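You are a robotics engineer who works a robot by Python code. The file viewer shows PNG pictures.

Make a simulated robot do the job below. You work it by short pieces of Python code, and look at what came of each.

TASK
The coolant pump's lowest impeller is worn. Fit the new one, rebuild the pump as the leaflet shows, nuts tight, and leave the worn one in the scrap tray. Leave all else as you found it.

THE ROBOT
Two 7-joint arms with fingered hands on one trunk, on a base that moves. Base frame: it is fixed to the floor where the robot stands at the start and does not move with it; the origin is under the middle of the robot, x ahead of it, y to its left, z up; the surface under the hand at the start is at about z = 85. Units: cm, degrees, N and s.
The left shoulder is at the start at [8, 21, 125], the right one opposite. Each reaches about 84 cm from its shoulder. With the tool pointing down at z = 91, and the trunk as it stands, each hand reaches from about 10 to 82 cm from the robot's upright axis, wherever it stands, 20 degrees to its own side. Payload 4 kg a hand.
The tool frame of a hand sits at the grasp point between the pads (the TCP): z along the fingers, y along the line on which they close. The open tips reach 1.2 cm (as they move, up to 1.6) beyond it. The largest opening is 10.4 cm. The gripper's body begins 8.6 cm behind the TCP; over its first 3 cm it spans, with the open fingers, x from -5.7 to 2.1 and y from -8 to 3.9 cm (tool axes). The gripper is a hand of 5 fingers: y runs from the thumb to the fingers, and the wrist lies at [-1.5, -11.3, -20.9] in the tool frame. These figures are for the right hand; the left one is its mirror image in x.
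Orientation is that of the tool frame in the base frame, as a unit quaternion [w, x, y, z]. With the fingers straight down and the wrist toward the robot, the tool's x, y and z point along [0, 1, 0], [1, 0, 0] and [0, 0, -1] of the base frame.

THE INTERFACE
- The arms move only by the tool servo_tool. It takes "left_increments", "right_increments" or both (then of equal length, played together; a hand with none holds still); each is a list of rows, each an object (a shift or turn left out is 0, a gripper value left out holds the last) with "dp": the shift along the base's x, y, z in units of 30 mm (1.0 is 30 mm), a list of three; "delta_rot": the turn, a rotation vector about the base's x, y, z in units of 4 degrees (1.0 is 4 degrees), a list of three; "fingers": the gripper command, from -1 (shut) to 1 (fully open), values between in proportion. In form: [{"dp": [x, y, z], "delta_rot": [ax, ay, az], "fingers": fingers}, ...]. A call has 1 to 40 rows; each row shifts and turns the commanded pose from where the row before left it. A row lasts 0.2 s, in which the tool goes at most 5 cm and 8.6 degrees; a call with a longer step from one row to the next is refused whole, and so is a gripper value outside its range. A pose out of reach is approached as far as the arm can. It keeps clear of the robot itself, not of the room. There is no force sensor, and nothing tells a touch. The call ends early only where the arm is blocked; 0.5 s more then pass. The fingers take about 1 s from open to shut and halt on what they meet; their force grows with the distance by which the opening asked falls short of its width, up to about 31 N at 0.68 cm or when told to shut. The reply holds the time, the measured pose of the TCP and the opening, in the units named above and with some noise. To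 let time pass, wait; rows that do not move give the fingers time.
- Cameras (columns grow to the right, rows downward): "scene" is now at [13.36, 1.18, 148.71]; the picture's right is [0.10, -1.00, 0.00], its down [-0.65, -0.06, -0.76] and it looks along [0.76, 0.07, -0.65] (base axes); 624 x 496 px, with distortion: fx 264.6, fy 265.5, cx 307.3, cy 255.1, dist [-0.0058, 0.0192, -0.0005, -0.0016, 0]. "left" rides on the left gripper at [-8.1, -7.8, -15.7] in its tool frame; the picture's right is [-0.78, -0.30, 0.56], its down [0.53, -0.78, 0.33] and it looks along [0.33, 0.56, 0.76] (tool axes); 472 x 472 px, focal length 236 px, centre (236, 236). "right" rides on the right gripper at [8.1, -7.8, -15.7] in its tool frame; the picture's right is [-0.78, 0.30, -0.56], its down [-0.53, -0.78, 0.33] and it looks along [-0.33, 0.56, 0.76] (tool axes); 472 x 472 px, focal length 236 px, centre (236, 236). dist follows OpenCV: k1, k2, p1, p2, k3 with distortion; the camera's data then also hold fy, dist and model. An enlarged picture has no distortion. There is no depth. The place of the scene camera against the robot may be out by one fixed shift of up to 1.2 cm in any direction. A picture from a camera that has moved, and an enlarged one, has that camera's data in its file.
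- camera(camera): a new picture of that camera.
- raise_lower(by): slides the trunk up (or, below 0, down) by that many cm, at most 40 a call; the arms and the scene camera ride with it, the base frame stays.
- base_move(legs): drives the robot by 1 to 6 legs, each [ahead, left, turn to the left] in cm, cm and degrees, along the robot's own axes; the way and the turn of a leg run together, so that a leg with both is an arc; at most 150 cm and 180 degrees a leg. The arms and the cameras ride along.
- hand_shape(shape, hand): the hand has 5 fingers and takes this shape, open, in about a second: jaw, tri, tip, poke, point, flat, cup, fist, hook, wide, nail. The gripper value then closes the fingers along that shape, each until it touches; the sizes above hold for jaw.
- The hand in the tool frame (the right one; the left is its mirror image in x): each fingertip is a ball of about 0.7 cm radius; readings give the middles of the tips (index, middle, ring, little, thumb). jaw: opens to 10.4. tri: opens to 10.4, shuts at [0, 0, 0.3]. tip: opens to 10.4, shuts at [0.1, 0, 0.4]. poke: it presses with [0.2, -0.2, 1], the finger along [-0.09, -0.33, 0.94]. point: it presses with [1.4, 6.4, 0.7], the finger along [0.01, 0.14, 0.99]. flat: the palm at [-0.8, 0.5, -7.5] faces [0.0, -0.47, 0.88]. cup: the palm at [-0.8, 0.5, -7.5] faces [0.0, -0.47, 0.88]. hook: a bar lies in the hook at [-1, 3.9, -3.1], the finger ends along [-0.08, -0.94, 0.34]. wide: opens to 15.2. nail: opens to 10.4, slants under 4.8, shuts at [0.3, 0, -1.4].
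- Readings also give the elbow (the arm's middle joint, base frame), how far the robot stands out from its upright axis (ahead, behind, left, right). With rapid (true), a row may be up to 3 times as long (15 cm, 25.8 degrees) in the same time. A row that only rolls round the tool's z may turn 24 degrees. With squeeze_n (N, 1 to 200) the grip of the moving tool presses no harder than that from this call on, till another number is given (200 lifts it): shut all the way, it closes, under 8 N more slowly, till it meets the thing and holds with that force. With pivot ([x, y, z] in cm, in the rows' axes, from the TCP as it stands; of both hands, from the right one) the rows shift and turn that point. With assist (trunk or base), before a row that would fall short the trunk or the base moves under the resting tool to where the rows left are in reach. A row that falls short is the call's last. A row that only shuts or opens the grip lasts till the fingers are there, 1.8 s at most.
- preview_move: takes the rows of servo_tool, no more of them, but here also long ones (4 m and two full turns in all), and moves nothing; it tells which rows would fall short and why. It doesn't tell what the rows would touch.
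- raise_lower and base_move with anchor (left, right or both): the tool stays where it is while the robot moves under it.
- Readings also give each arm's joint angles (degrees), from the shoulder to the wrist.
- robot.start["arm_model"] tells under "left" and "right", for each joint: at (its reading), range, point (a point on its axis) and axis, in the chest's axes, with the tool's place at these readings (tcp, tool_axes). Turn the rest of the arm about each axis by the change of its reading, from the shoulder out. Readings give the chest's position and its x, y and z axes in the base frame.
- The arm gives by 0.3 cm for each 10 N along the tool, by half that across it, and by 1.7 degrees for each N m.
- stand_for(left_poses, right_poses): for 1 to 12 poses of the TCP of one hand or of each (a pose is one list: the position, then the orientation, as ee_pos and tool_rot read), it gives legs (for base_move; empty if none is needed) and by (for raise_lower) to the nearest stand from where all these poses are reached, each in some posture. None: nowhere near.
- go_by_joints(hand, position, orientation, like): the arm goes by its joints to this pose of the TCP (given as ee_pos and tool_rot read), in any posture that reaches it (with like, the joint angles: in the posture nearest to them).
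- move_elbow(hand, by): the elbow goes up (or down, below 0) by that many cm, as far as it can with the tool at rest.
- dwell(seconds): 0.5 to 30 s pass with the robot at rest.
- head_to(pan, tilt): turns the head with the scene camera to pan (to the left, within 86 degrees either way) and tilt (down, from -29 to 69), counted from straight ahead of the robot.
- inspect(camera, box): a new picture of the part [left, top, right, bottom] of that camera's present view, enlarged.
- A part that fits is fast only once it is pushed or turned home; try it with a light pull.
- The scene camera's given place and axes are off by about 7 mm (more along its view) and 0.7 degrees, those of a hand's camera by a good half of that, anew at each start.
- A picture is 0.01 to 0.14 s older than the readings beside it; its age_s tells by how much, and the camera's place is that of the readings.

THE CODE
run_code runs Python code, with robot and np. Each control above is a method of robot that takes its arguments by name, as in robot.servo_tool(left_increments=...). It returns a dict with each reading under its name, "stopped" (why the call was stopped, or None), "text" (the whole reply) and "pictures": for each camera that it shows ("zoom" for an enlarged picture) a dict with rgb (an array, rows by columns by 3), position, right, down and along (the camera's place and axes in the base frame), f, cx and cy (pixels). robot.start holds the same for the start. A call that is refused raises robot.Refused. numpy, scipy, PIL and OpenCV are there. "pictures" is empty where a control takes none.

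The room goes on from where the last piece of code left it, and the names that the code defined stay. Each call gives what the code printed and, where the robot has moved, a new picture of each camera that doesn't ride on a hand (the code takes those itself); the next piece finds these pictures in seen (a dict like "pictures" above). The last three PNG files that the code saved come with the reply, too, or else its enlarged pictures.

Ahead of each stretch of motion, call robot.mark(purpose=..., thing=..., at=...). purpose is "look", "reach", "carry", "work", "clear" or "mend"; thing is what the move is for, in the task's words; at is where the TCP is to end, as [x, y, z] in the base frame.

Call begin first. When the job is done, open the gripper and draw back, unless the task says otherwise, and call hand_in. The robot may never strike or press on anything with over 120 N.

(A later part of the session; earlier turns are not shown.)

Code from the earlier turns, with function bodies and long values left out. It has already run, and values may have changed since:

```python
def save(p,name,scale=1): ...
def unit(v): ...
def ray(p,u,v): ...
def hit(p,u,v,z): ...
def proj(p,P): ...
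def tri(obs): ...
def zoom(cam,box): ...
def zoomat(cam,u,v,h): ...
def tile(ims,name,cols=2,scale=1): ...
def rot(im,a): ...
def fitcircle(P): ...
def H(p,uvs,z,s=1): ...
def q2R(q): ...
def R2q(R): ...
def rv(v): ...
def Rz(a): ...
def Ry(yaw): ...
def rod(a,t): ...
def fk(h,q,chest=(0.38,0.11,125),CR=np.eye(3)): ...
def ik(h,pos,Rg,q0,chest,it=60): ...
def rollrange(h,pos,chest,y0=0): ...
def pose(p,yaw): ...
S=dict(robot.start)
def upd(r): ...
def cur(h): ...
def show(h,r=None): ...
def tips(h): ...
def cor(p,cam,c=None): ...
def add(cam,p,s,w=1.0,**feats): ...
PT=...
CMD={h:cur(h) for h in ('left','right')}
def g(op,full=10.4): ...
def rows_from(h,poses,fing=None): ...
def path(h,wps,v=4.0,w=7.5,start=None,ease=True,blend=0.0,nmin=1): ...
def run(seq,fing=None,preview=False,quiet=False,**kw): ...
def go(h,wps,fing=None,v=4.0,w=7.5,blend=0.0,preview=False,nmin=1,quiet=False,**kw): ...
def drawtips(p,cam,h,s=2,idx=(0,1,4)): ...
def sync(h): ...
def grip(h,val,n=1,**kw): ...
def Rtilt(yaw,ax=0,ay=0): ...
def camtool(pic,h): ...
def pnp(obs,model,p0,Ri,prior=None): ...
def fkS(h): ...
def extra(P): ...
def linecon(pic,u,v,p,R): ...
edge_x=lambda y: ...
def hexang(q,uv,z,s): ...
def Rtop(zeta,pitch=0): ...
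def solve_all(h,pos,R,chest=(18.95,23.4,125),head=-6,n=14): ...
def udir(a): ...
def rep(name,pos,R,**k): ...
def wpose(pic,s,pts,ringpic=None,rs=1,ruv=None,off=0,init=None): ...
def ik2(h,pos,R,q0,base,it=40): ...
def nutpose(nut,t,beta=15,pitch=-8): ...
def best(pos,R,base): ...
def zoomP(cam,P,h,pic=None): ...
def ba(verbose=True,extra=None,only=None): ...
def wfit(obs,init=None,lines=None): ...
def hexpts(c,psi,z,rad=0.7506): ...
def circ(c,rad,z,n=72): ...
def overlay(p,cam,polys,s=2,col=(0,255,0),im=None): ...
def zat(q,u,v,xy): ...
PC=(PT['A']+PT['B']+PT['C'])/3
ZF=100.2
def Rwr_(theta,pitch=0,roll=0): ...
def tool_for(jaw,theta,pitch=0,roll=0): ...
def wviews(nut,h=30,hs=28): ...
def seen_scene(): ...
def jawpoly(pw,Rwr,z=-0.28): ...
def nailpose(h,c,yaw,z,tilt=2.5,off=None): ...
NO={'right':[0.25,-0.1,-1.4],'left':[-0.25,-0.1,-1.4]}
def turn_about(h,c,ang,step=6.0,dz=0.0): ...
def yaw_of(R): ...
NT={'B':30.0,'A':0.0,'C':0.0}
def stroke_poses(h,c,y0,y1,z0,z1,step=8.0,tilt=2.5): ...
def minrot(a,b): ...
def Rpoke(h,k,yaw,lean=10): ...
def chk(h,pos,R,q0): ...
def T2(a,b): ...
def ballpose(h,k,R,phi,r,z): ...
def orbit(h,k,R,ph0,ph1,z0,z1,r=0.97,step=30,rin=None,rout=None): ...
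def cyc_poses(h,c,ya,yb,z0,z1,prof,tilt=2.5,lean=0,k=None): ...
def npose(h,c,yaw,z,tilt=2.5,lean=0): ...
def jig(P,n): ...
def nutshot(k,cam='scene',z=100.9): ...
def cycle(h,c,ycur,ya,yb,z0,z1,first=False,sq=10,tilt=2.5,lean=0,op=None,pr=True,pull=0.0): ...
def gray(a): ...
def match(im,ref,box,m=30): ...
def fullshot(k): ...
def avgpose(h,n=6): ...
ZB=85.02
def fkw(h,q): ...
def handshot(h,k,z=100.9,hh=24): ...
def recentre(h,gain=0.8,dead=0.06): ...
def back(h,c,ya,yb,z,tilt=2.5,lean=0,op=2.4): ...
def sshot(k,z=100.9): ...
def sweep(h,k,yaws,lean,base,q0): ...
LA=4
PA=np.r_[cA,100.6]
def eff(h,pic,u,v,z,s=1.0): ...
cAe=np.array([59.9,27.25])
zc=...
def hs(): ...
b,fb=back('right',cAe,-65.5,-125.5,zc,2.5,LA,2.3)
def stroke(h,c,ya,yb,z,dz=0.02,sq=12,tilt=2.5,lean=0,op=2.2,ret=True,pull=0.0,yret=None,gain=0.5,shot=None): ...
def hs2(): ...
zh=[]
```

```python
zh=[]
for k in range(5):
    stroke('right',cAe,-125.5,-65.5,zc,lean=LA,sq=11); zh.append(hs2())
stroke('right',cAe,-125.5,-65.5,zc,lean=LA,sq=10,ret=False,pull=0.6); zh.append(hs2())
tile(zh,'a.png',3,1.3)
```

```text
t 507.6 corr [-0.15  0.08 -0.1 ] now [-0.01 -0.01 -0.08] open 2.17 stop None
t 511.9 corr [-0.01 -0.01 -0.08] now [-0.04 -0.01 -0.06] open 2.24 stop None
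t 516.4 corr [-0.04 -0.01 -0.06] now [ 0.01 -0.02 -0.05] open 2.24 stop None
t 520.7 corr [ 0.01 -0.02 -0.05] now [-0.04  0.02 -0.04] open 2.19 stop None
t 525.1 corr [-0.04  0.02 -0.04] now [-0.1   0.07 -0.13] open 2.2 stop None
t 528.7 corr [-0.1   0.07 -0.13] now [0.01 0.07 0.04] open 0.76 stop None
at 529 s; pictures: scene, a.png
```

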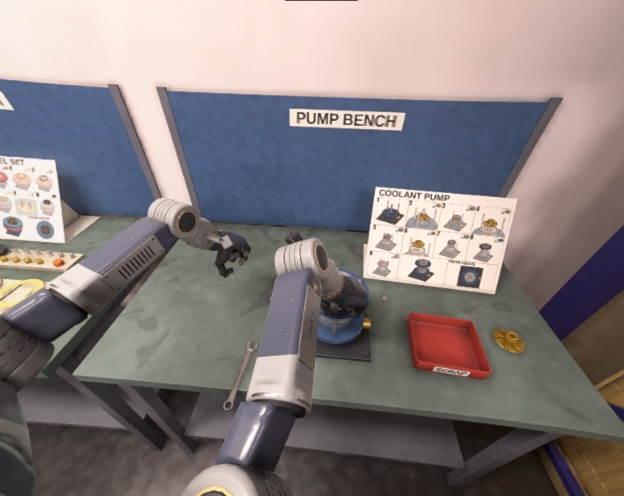

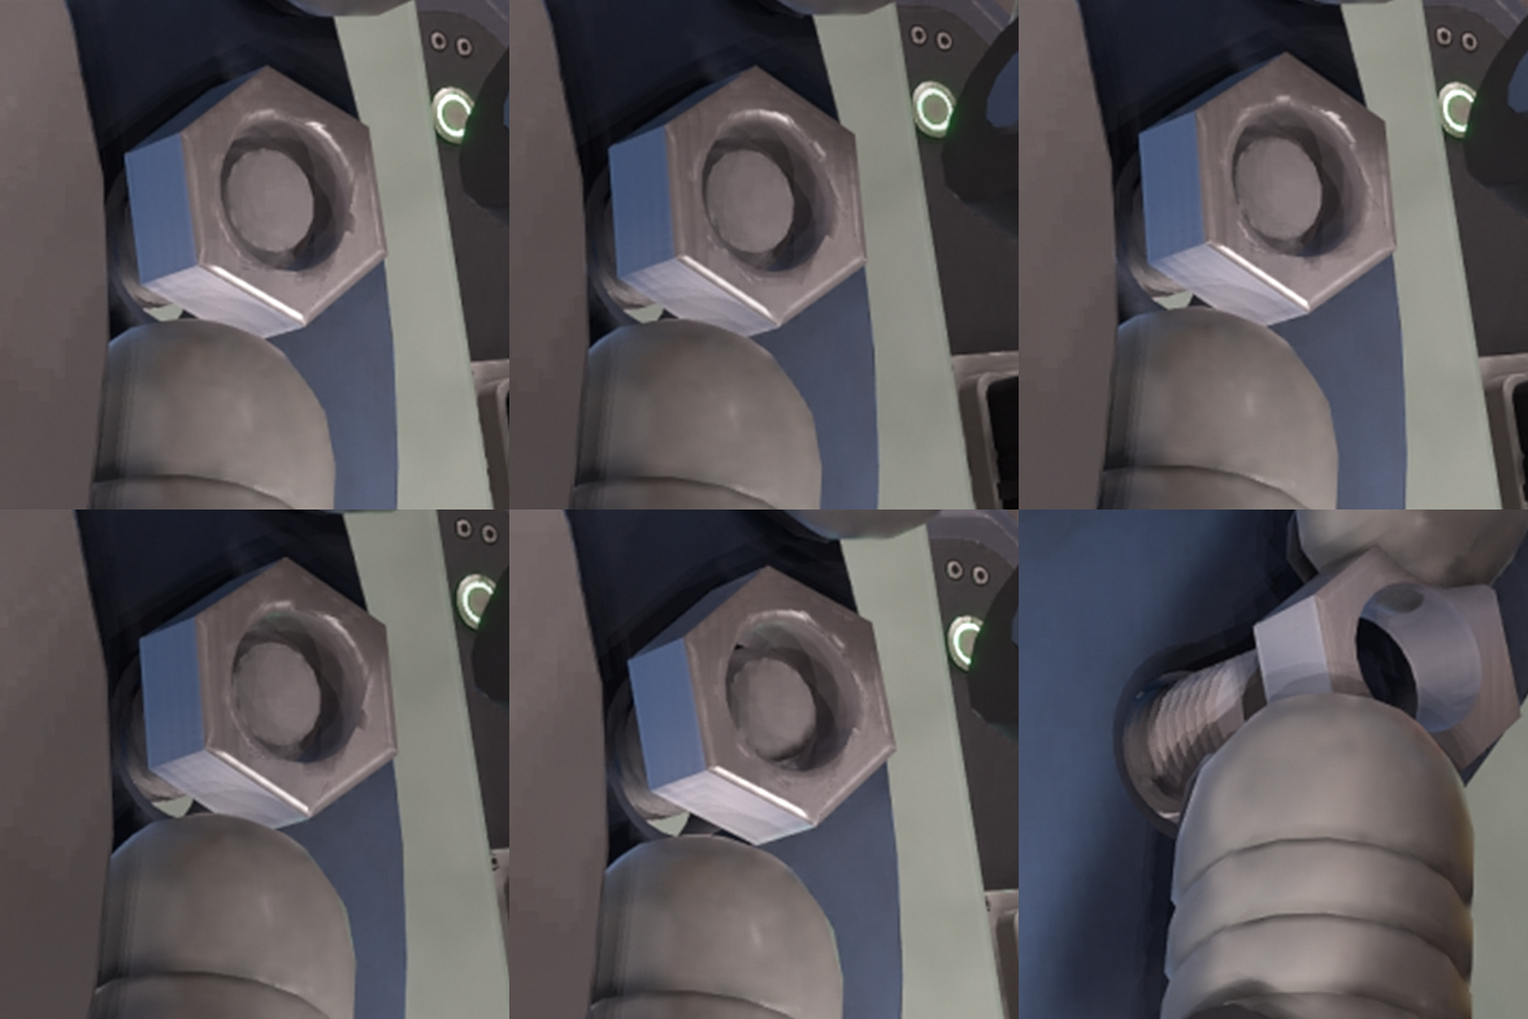

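```python
NA_=np.array([76.5,2.5])
Pd=npose('right',NA_,15,ZB+0.92)
robot.mark(purpose='carry',thing='nut',at=Pd[0].round(1).tolist())
p0,R0c=CMD['right']
ps=[(p0+[0,0,0.6],R0c)]+path('right',[(p0+[0,-0.3,3.0],R0c),(np.array([63,16,104]),Rtilt(-35,2.5)),(np.array([73.5,5.5,97]),Rtilt(5,2.5)),(Pd[0]+[0,0,6],Pd[1]),(Pd[0]+[0,0,1.0],Pd[1])],v=3.2,blend=1.0,start=(p0+[0,0,0.6],R0c))+[(Pd[0]+[0,0,0.3],Pd[1]),Pd]
run({'right':ps})
print(tips('right')[[0,4]])
zr=zoomP('right',tips('right')[[0,4]].mean(0),40); save(zr,'a.png',1.0)
```

```text
right t 533.5 pos [76.71  2.1  84.68] yaw 14.8 tilt 2.7 open 0.73 q [-3.1, 68.8, 86.6, 26.1, -46.3, -51.0, -60.1] elbow [42.85, 14.09, 114.75] 
   meas-cmd [ 0.08 -0.05  0.14] [ 0.21  0.22 -0.21]
[[77.59  2.66 86.06]
 [75.39  2.16 86.37]]
at 534 s; pictures: scene, a.png
```

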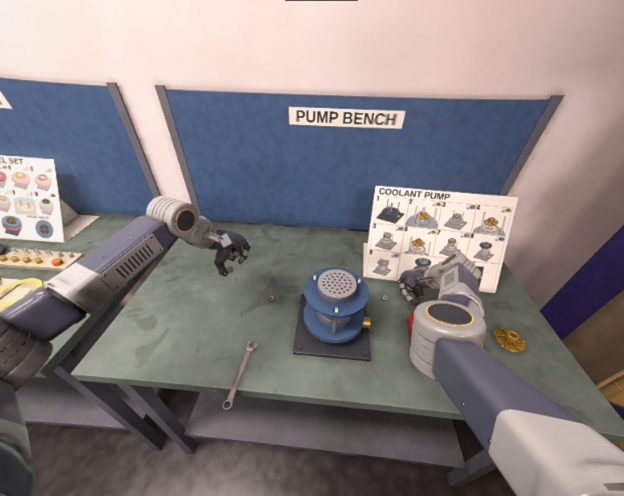

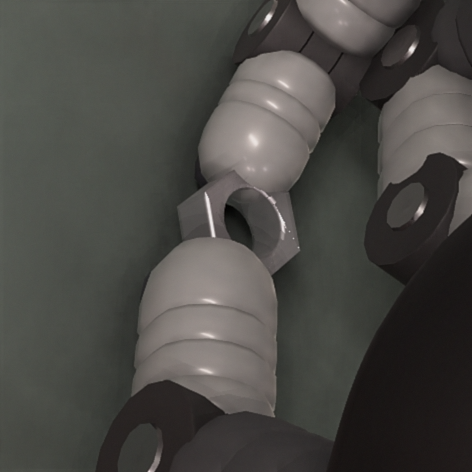

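```python
p0,R0c=CMD['right']; p0=p0+[0,0,-0.25]
run({'right':[(p0,R0c)]},quiet=True)
robot.mark(purpose='clear',thing='nut',at=[70,-3,101])
ps=[(p0+[0,0,0.02],R0c)]*3+[(p0+[0,0,d],R0c) for d in (0.6,2,4.5)]+[(p0+[-1,-0.7,8],R0c),(p0+[-3,-2.2,11.5],R0c),(p0+[-5.5,-4,15],R0c),(p0+[-6.5,-5,16.5],R0c)]
run({'right':ps},{'right':[g(2.4)]})
robot.mark(purpose='reach',thing='cover',at=[66.5,26.8,101.6])
r=upd(robot.hand_shape(shape='tri',hand='left'))
YL=-35.8; PCv=np.array(PC[:2],float)
ps=path('left',[(np.array([70,42,107.5]),Ry(YL)),(np.r_[PCv,107.0],Ry(YL))],v=3.5,blend=1.5)
run({'left':ps},squeeze_n=200)
print(S['left_fingertips'],S['left_opening'])
pl=robot.camera(camera='left')['pictures']['left']; prr=robot.camera(camera='right')['pictures']['right']
im=overlay(pl,'left',[np.c_[PCv+4.55*np.c_[np.cos(np.linspace(0,6.3,60)),np.sin(np.linspace(0,6.3,60))],np.full(60,102.5)]])
save({'rgb':im},'a.png'); save(zoomP('scene',np.r_[PCv,100],60),'b.png',1.4); save(zoomP('scene',[76,6,85],30),'c.png',1.0)
```

```text
right t 538.3 pos [ 70.3   -2.88 100.73] yaw 14.8 tilt 2.7 open 2.51 q [-11.6, 83.1, 85.8, 60.3, -49.3, -78.6, -72.3] elbow [44.61, 18.31, 122.06] 
   meas-cmd [ 0.17 -0.03 -0.06] [ 0.05  0.2  -0.21]
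left t 541.9 pos [ 66.22  26.67 106.94] yaw -35.5 tilt 0.2 open 10.25 q [15.8, 81.4, -74.9, 79.3, 59.1, -71.1, 32.4] elbow [47.91, 62.43, 120.77] 
   meas-cmd [-0.23 -0.17 -0.06] [0.05 0.15 0.31]
[[-0.87, 5.65, 0.32], [0.91, 5.79, 0.41], [2.45, -0.68, -5.49], [3.6, -0.8, -6.18], [-0.02, -6.0, 0.18]] 10.25
at 542 s; pictures: scene, a.png, b.png, c.png
```

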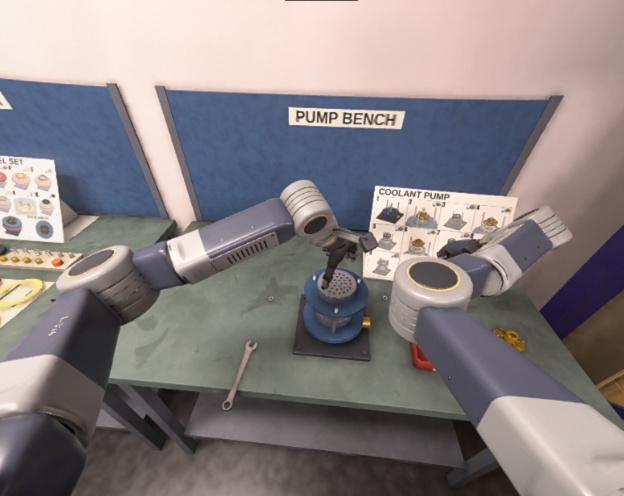

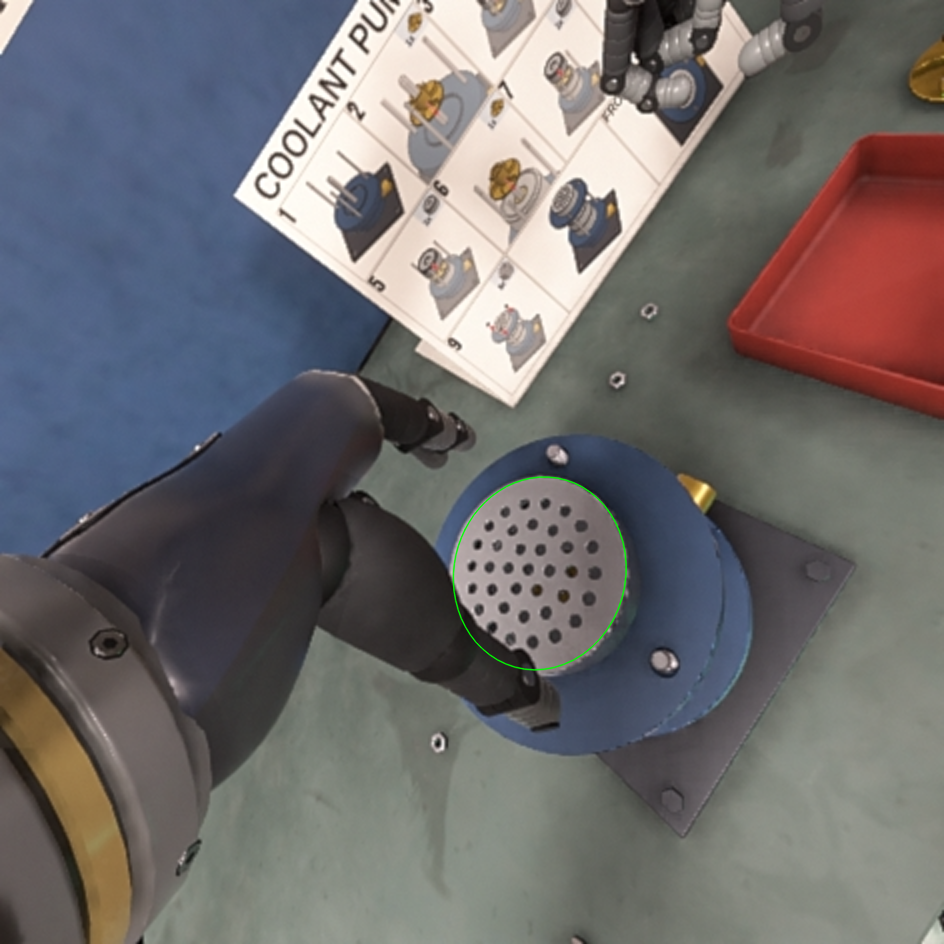

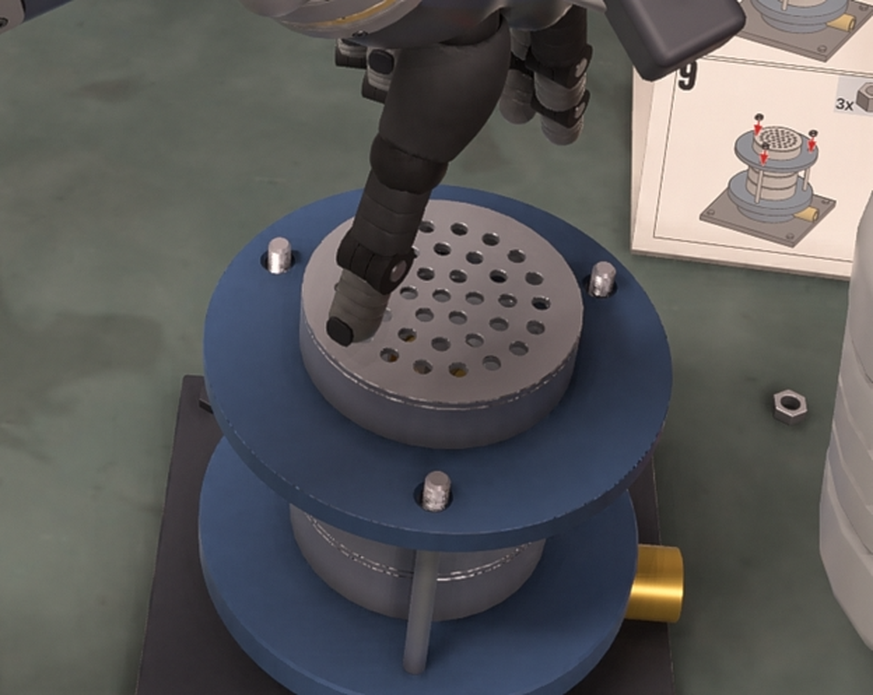

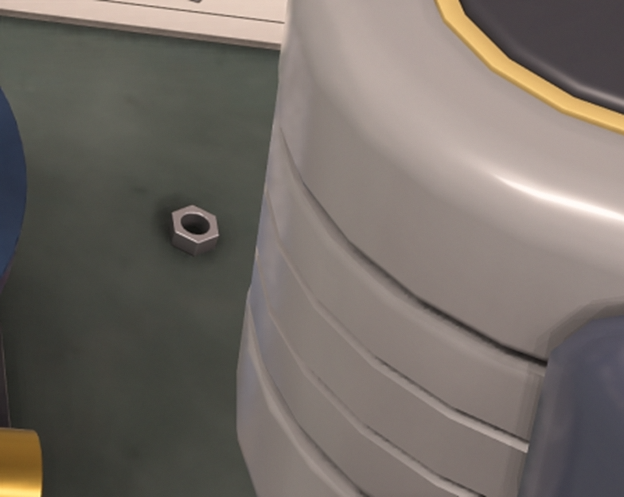

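```python
recentre('left',0.8)
RL=Ry(YL); yv=RL[:,1]
cc=np.r_[PCv+[0.1,0.0],0]+0.12*yv
run({'left':[(cc+[0,0,z],RL) for z in (105.8,104,102.5,101.8,101.55)]})
r=grip('left',-1,1,squeeze_n=25); show('left',r); print(S['left_fingertips'])
CV_GRIP=(cur('left')[0].copy(),RL)
zl0=robot.camera(camera='left')['pictures']['left']
robot.mark(purpose='carry',thing='cover',at=[79,77,88])
run({'left':[(cc+[0,0,z],RL) for z in (101.8,102.3,103.0,103.9,104.7,105.2)]})
print(S['left_fingertips'],S['left_opening'])
save(zoomP('scene',np.r_[PCv,100],60),'b.png',1.4); zl1=robot.camera(camera='left')['pictures']['left']; tile([zl0,zl1],'a.png',2,1.5)
```

```text
left t 543.3 pos [ 66.72  26.76 101.52] yaw -35.5 tilt 0.3 open 10.25 q [16.4, 75.7, -79.1, 78.1, 54.5, -65.2, 32.6] elbow [47.24, 62.41, 118.09] 
   meas-cmd [ 0.07 -0.01 -0.03] [-0.21  0.15  0.31]
left t 544.0 pos [ 66.7   26.74 101.54] yaw -35.5 tilt 0.3 open 9.19 q [16.4, 75.7, -79.1, 78.2, 54.5, -65.2, 32.7] elbow [47.24, 62.41, 118.09] 
[[-0.88, 5.58, 0.35], [0.96, 5.03, 0.44], [2.45, -0.68, -5.49], [3.6, -0.8, -6.18], [-0.07, -5.96, 0.14]]
left t 545.6 pos [ 66.84  26.93 105.18] yaw -35.5 tilt 0.3 open 9.05 q [15.9, 79.2, -75.6, 78.6, 57.4, -69.4, 31.7] elbow [47.41, 62.25, 119.89] 
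   meas-cmd [ 0.19  0.16 -0.02] [-0.21  0.15  0.31]
[[-0.99, 5.15, 0.51], [0.98, 4.92, 0.33], [2.48, -0.66, -6.54], [3.62, -0.59, -6.97], [-0.06, -5.22, 0.38]] 9.05
at 546 s; pictures: scene, b.png, a.png
```

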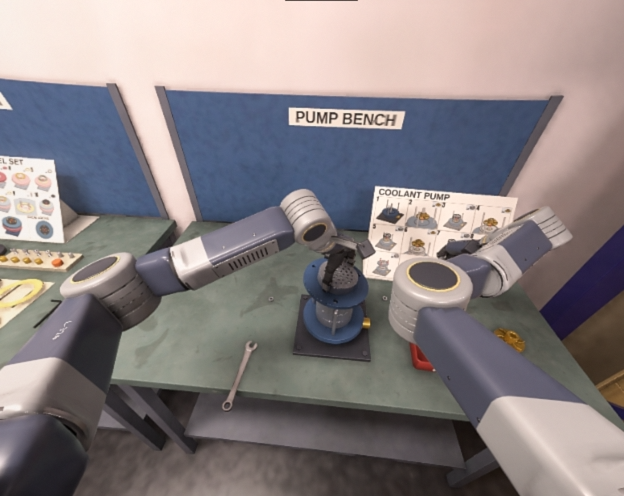

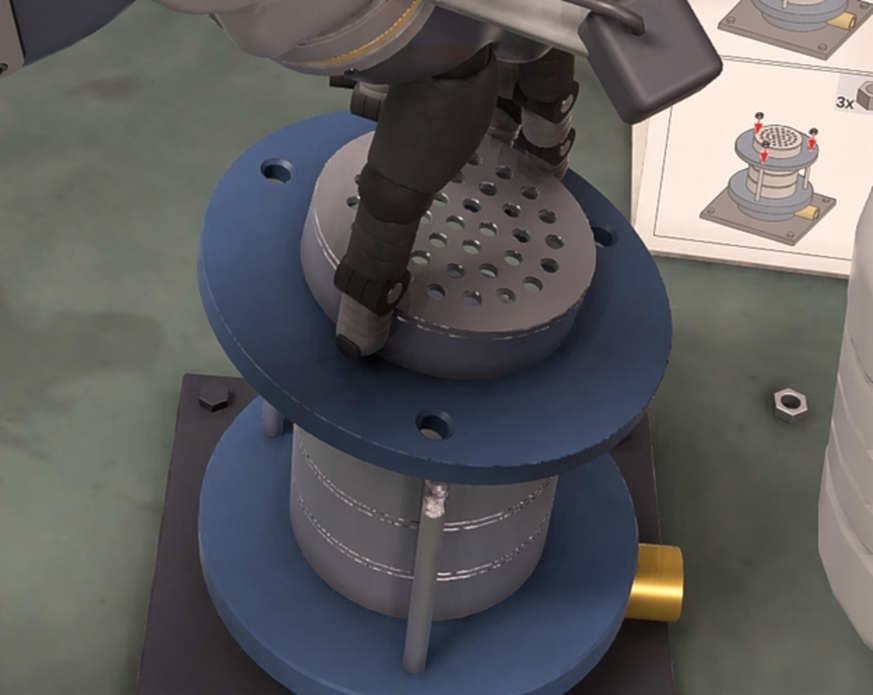

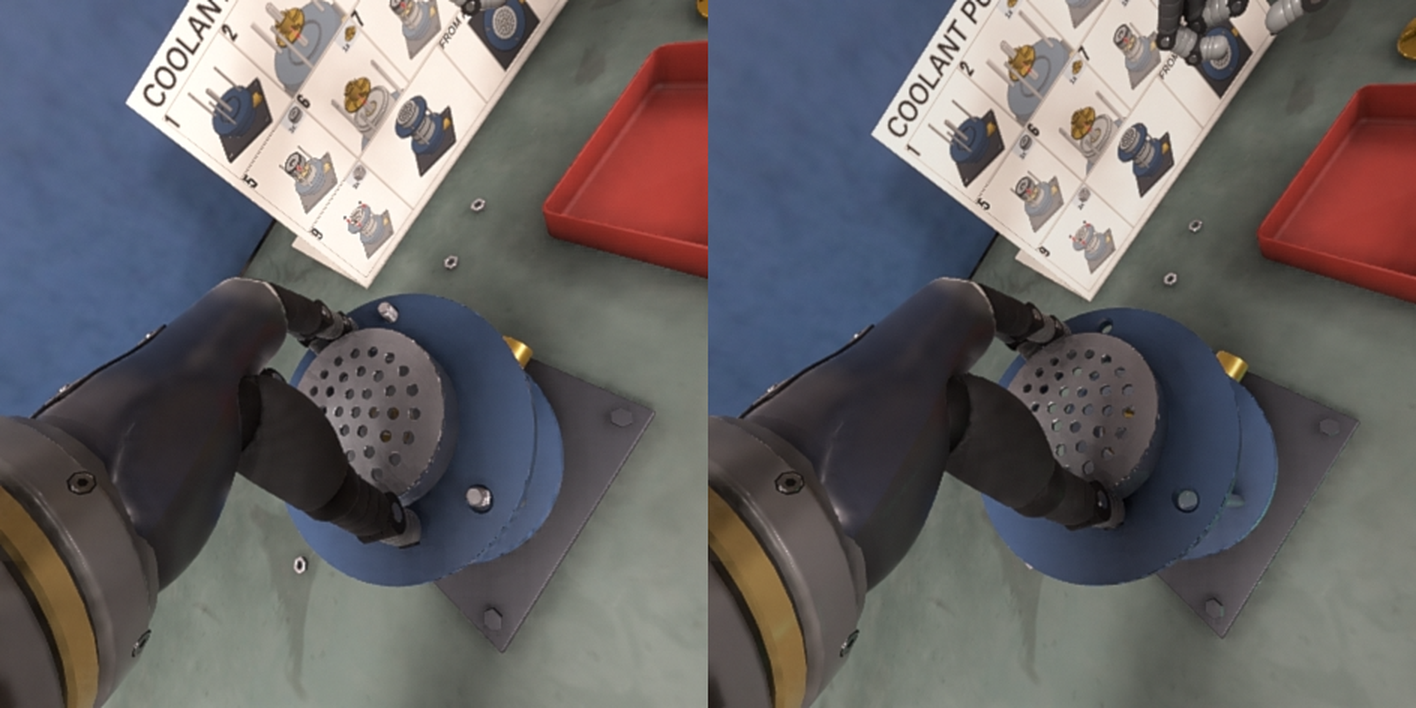

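```python
CVp=np.array([77,75.]); RD=Ry(0)
p0,R0c=CMD['left']
ps=path('left',[(p0+[0,0,2.8],R0c),(np.array([69,42,106.5]),Ry(-28)),(np.array([74,62,96]),Ry(-8)),(np.r_[CVp,92],RD),(np.r_[CVp,89.6],RD)],v=2.8,w=5,blend=1.2)
run({'left':ps},preview=True)
run({'left':ps},squeeze_n=200)
print(S['left_fingertips'],S['left_opening'])
save(zoomP('scene',np.r_[CVp,88],50),'b.png',1.4); zl1=robot.camera(camera='left')['pictures']['left']; save(zl1,'a.png',1.5)
save(zoomP('scene',np.r_[PCv,96],45),'c.png',1.5)
```

```text
23 rows: every row is in reach
left fingertips at the last pose, as now bent (base frame): [[82.2, 74.1, 89.0], [82.0, 76.1, 89.1], [76.5, 77.6, 96.0], [76.5, 78.7, 96.5], [71.9, 75.1, 89.2]]
left t 551.3 pos [76.98 75.09 89.57] yaw -0.2 tilt 0.3 open 8.92 q [54.9, 65.2, -74.5, 48.6, 63.7, -47.6, -3.7] elbow [35.4, 77.09, 113.16] 
   meas-cmd [-0.02  0.09 -0.03] [-0.08  0.24 -0.16]
[[-0.76, 5.03, 0.5], [0.85, 4.84, 0.44], [2.44, -0.44, -6.61], [3.76, -0.66, -7.08], [0.12, -5.23, 0.31]] 8.92
at 551 s; pictures: scene, b.png, a.png, c.png
```

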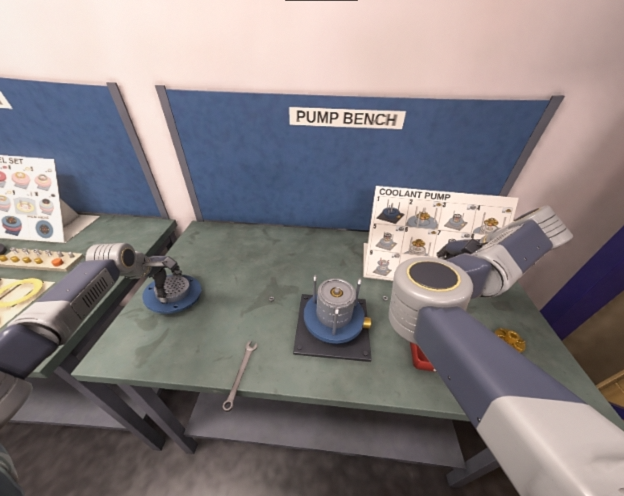

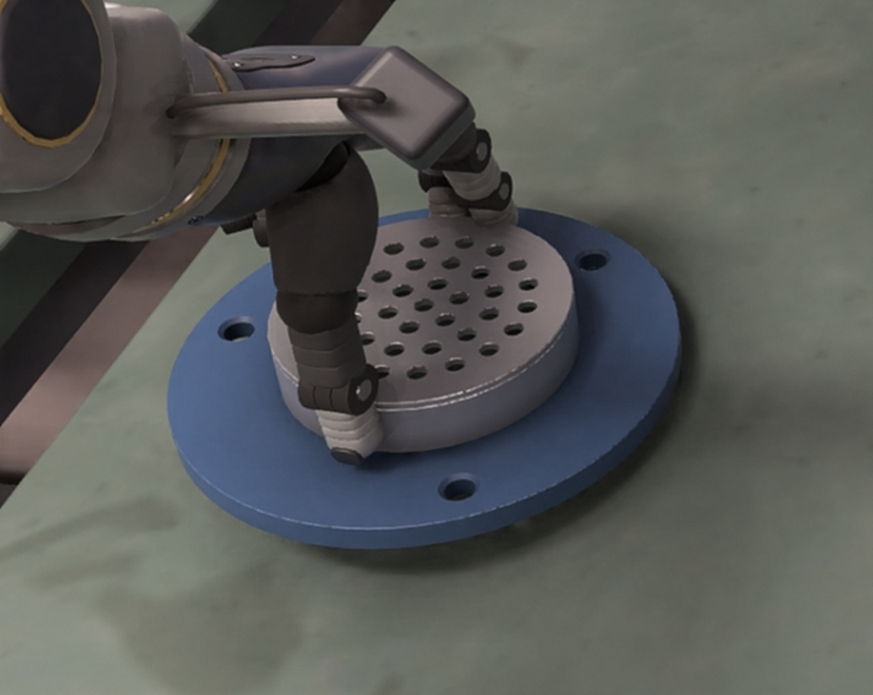

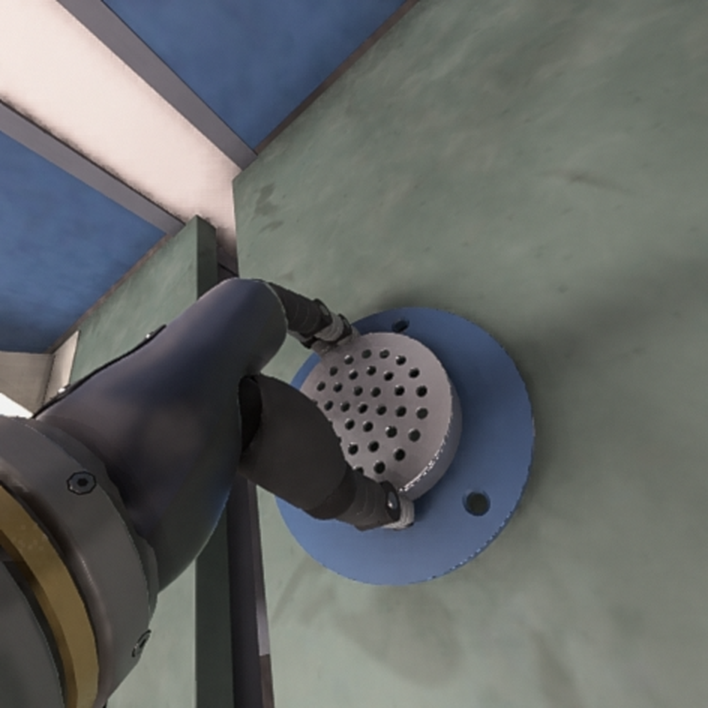

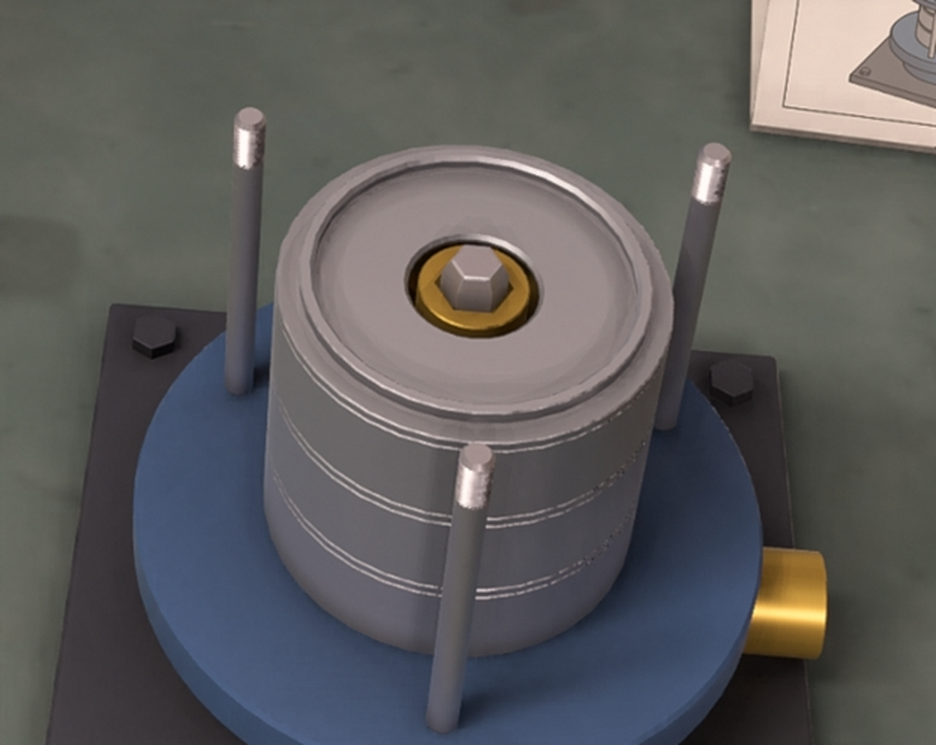

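```python
zP=zoomP('scene',np.r_[PCv,96],45)
run({'left':[(np.r_[CVp,z],RD) for z in (89.0,88.4,87.9,87.6)]})
a=zoomP('scene',np.r_[CVp,87],45)
robot.mark(purpose='clear',thing='cover',at=[76,72,97])
run({'left':[(np.r_[CVp,87.6],RD)]},{'left':[1.0]},quiet=True)
print(S['left_opening'],S['left_fingertips'])
b=zoomP('scene',np.r_[CVp,87],45)
tile([a,b],'a.png',2,1.2)
zC=zoomP('scene',np.r_[PCv,99],22); save(zC,'b.png',2)
```

```text
left t 552.3 pos [77.16 75.24 88.09] yaw 0.0 tilt 0.9 open 8.86 q [54.3, 63.3, -73.9, 46.3, 63.8, -44.6, -5.8] elbow [35.07, 76.25, 111.94] 
   meas-cmd [0.16 0.24 0.49] [-0.32 -0.81  0.  ]
10.23 [[-0.86, 5.9, 0.27], [0.8, 5.84, 0.4], [2.49, -0.53, -5.6], [3.66, -0.79, -6.17], [0.02, -5.98, 0.11]]
at 554 s; pictures: scene, a.png, b.png
```

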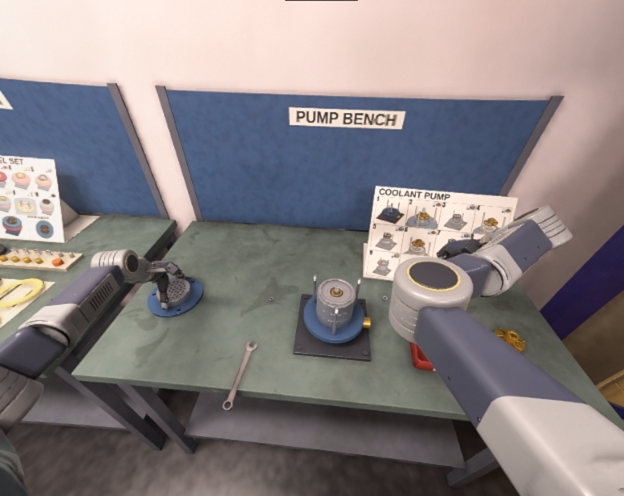

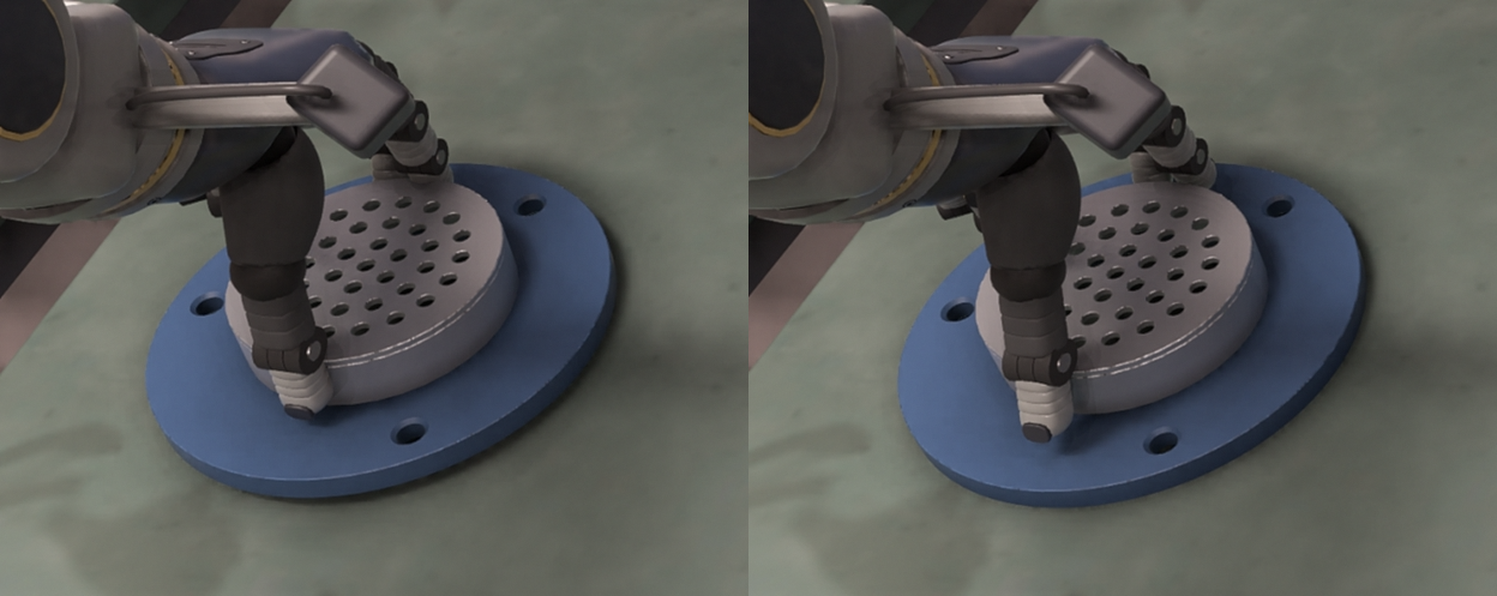

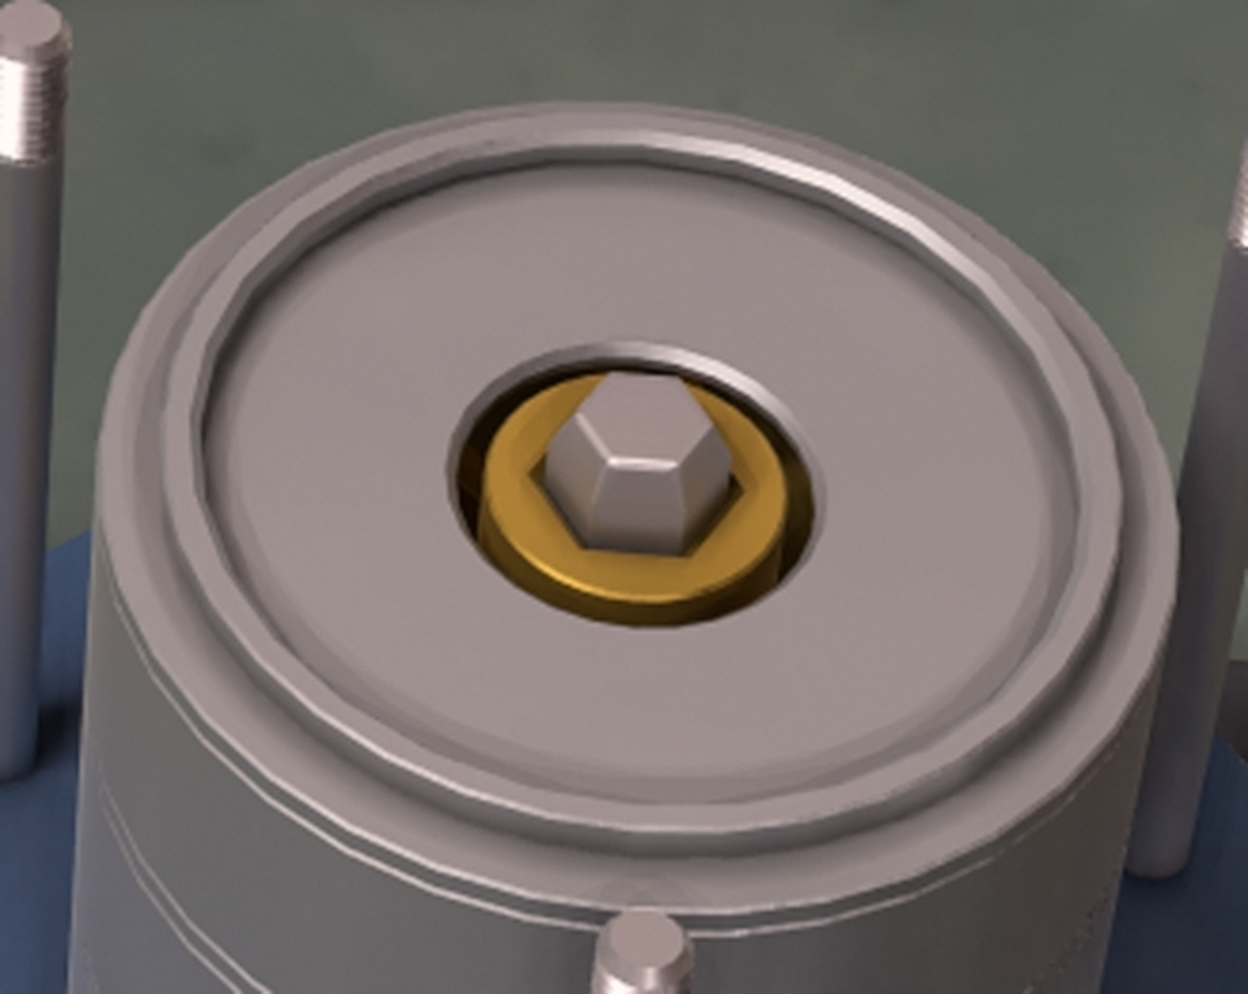

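```python
from scipy.optimize import least_squares
def fit_ring(q,uv,s,c=None,z=None,r=None,x0=(66.45,26.84,98,4.6)):
    uv=np.array(uv,float)/s
    def un(x):
        x=list(x); cc=c if c is not None else np.array([x.pop(0),x.pop(0)]); zz=z if z is not None else x.pop(0); rr=r if r is not None else x.pop(0); return cc,zz,rr
    def f(x):
        cc,zz,rr=un(x); return [np.linalg.norm(hit(q,u,v,zz)[:2]-cc)-rr for u,v in uv]
    xs=([] if c is not None else list(x0[:2]))+([] if z is not None else [x0[2]])+([] if r is not None else [x0[3]])
    o=least_squares(f,xs); return un(o.x),np.round(o.fun,2)
q=cor(zC,'scene')
print('studs',[ (proj(q,np.r_[PT[k][:2],101.07])*2).round(0) for k in 'AC'],'seen A (646,940) C (32,26)')
print('outer',fit_ring(q,[(98,460),(590,100),(1178,550),(680,912),(250,205),(1000,250),(250,742),(1040,790)],2,c=PCv))
print('spigot',fit_ring(q,[(165,460),(620,118),(1120,520),(680,832),(300,700),(1010,725)],2,c=PCv))
print('hole',fit_ring(q,[(447,470),(630,340),(826,495),(645,628)],2,c=PCv))
print('hub',fit_ring(q,[(483,470),(787,500),(640,602),(540,570),(740,570)],2,c=PCv))
print('tip',zat(q,645/2,419/2,PCv))
zt_=zat(q,645/2,419/2,PCv)[2]
print(hexang(q,np.array([(610,372),(683,377),(714,424),(677,467),(608,463),(577,413)],float),zt_,2))
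print(hexang(q,np.array([(527,473),(582,548),(688,556),(746,489)],float),98.9,2), [hit(q,u/2,v/2,98.9)[:2]-PCv for u,v in [(527,473),(582,548),(688,556),(746,489)]])
q2=cor(zP,'scene')
for nm,uv in (('seam1',[(300,440),(400,510),(540,517),(620,470)]),('seam2',[(290,505),(400,585),(530,590),(610,545)]),('foot',[(275,555),(380,643),(520,651),(610,600)])):
    print(nm,fit_ring(q2,uv,1.5,c=PCv,r=4.6,x0=(0,0,94,0)))
print('flange',fit_ring(q2,[(134,520),(200,690),(762,560),(715,700),(230,325)],1.5,c=PCv,x0=(0,0,91,8)))
```

```text
studs [array([[648., 944.]]), array([[28., 27.]])] seen A (646,940) C (32,26)
outer ((array([66.45, 26.84]), np.float64(99.22908288848765), np.float64(4.7123387984506975)), array([ 0.07,  0.06,  0.04,  0.06,  0.01, -0.12, -0.07, -0.06]))
spigot ((array([66.45, 26.84]), np.float64(99.57928283379857), np.float64(4.203530039334195)), array([ 0.01, -0.  ,  0.  , -0.  ,  0.01, -0.02]))
hole ((array([66.45, 26.84]), np.float64(99.26650100939575), np.float64(1.6876035699384109)), array([ 0.  ,  0.01, -0.03,  0.01]))
hub ((array([66.45, 26.84]), np.float64(99.2066664953137), np.float64(1.3359632709489306)), array([ 0.03, -0.01,  0.02,  0.03, -0.06]))
tip [ 66.45  26.84 100.08]
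(array([66.45, 26.84]), np.float64(23.634056111612008), np.float64(0.6148198280347507))
(array([66.36, 26.83]), np.float64(54.399786504621645), np.float64(0.8454148907978425)) [array([0.42, 0.92]), array([-0.46,  0.51]), array([-0.55, -0.42]), array([ 0.24, -1.02])]
seam1 ((array([66.45, 26.84]), np.float64(95.99097193062), 4.6), array([ 0.05, -0.03, -0.  ,  0.01]))
seam2 ((array([66.45, 26.84]), np.float64(93.09153332177522), 4.6), array([ 0.04, -0.07, -0.  ,  0.11]))
foot ((array([66.45, 26.84]), np.float64(90.45476225655021), 4.6), array([ 0.14, -0.08, -0.06,  0.22]))
flange ((array([66.45, 26.84]), np.float64(90.38585443573709), np.float64(8.33245910219865)), array([-0.16,  0.12, -0.14,  0.04,  0.13]))
at 554 s; pictures: none, as the robot has not moved
```

```python
ZST=[90.4,93.35,96.3,99.25]; RCH=4.7
recentre('left',0.7)
robot.mark(purpose='reach',thing='chamber',at=[66.5,26.8,98.1])
cc=np.r_[PCv,0]+0.08*yv
ps=path('left',[(np.r_[CVp,92.5],RD),(np.array([73,58,101]),Ry(-12)),(np.array([68,37,105.5]),Ry(-31)),(cc+[0,0,105],RL),(cc+[0,0,103.0],RL)],v=4.0,blend=1.0)
run({'left':ps})
def circ3(c,r,z,n=60): a=np.linspace(0,2*np.pi,n); return np.c_[c[0]+r*np.cos(a),c[1]+r*np.sin(a),np.full(n,z)]
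pl=zoomP('left',np.r_[PCv,99],90)
save({'rgb':overlay(pl,'left',[circ3(PCv,RCH,99.25),circ3(PCv,1.69,99.25),hexpts(PCv,24,100.08,0.61)])},'a.png')
save(zoomP('scene',np.r_[CVp,87],40),'b.png',1.3)
```

```text
left t 558.5 pos [ 66.75  26.67 102.98] yaw -35.6 tilt 0.3 open 10.23 q [15.9, 77.0, -78.0, 78.0, 55.6, -66.7, 32.3] elbow [47.35, 62.19, 118.97] 
   meas-cmd [ 0.24 -0.12 -0.02] [-0.    0.26  0.16]
at 559 s; pictures: scene, a.png, b.png
```

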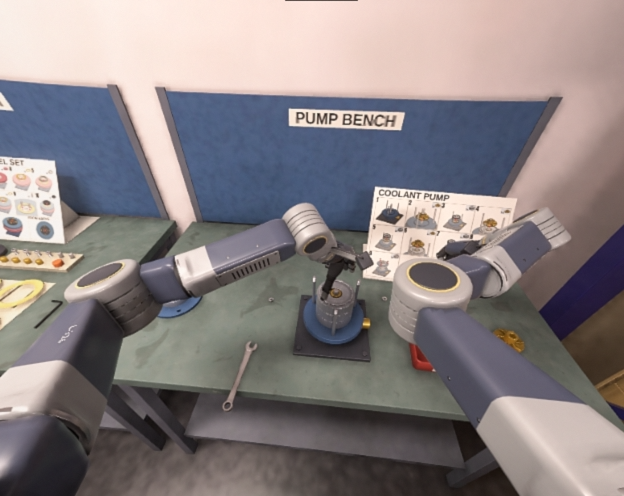

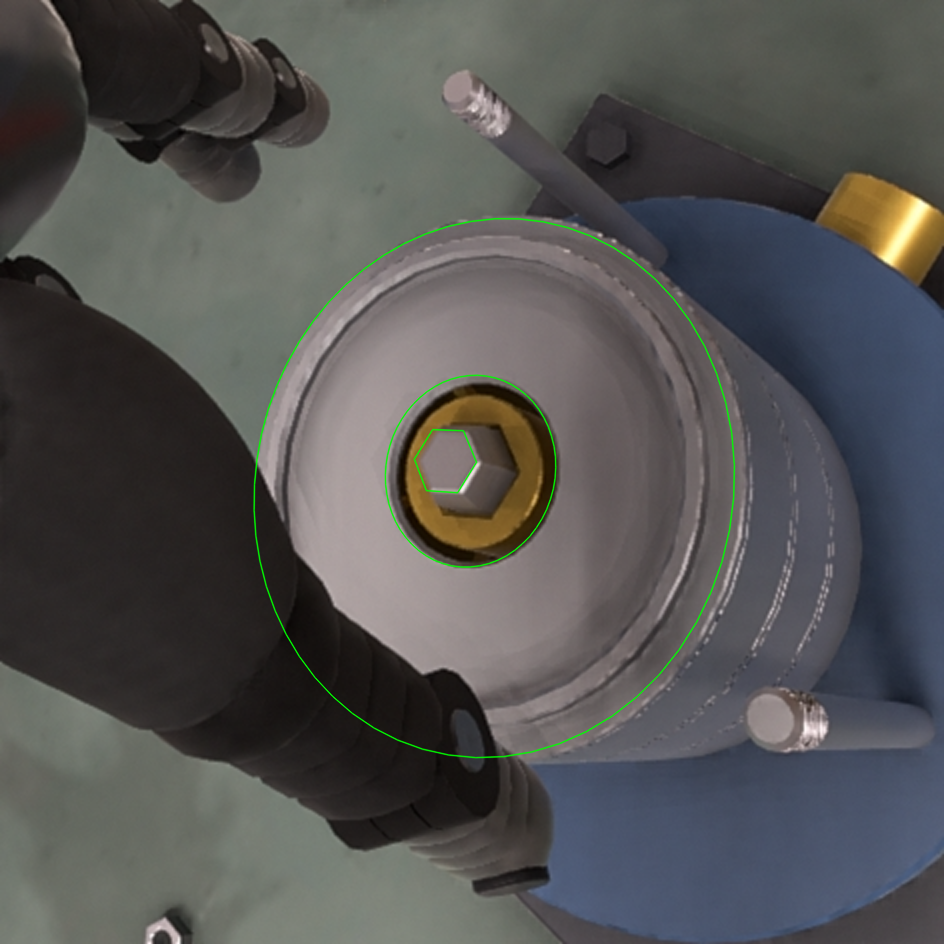

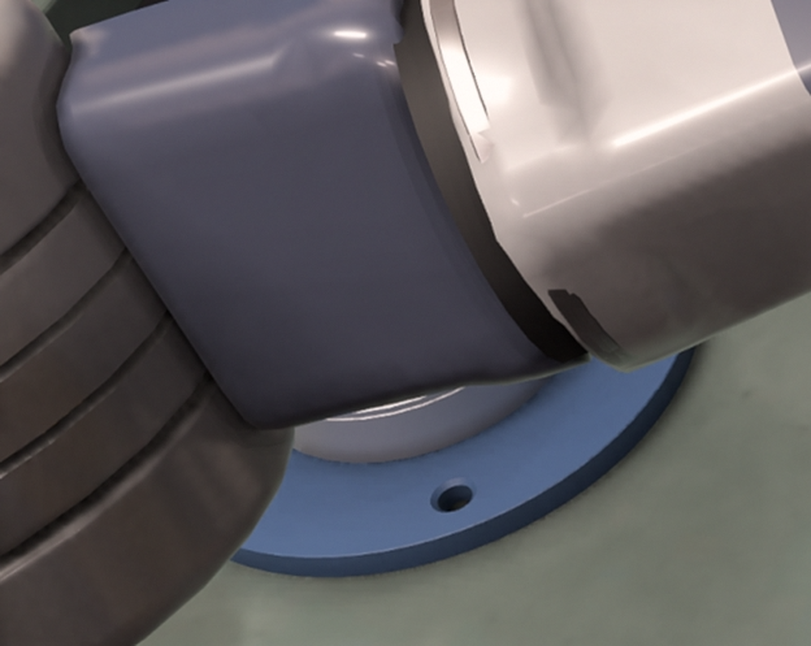

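```python
def close(h,sq,n=3):
    r=upd(robot.servo_tool(**{h+'_increments':[{'fingers':-1.0}]+[{}]*n},squeeze_n=sq)); return r
recentre('left',1.0)
run({'left':[(cc+[0,0,z],RL) for z in (102.3,100.8,99.4,98.6,98.25)]})
r=close('left',20); print(S['left_opening'],S['left_fingertips'],cur('left')[0]-CMD['left'][0])
G_CH={'T':(cur('left')[0].copy())}
zl0=zoomP('left',np.r_[PCv,99],90)
robot.mark(purpose='carry',thing='chamber',at=[61,78,87])
run({'left':[(cc+[0,0,z],RL) for z in (98.5,99.1,100.0,101.2,102.6,103.8,104.4)]})
print(S['left_fingertips'],S['left_opening'])
zl1=zoomP('left',np.r_[PCv,105.2],90); tile([zl0,zl1],'a.png',2,1.5)
save(zoomP('scene',np.r_[PCv,100],50),'b.png',1.5)
```

```text
left t 559.9 pos [66.54 26.94 98.18] yaw -35.6 tilt 0.3 open 10.23 q [16.6, 71.3, -80.7, 77.5, 50.6, -62.3, 32.7] elbow [46.42, 62.37, 116.31] 
   meas-cmd [ 0.03  0.15 -0.07] [-0.    0.26  0.16]
9.28 [[-0.96, 5.17, 0.41], [0.89, 5.19, 0.43], [2.48, -0.65, -6.01], [3.62, -0.78, -6.43], [0.11, -5.56, 0.29]] [ 0.02  0.13 -0.04]
left t 563.1 pos [ 66.41  26.9  104.37] yaw -35.7 tilt 0.1 open 2.19 q [16.3, 78.1, -76.2, 79.3, 56.5, -69.0, 32.1] elbow [47.72, 62.37, 119.66] 
   meas-cmd [-0.1   0.11 -0.03] [-0.05  0.1   0.06]
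[[-0.81, 2.5, 0.44], [0.85, 2.0, 0.36], [2.56, -0.7, -5.48], [3.62, -0.83, -6.25], [-0.06, -1.48, 0.29]] 2.19
at 564 s; pictures: scene, a.png, b.png
```

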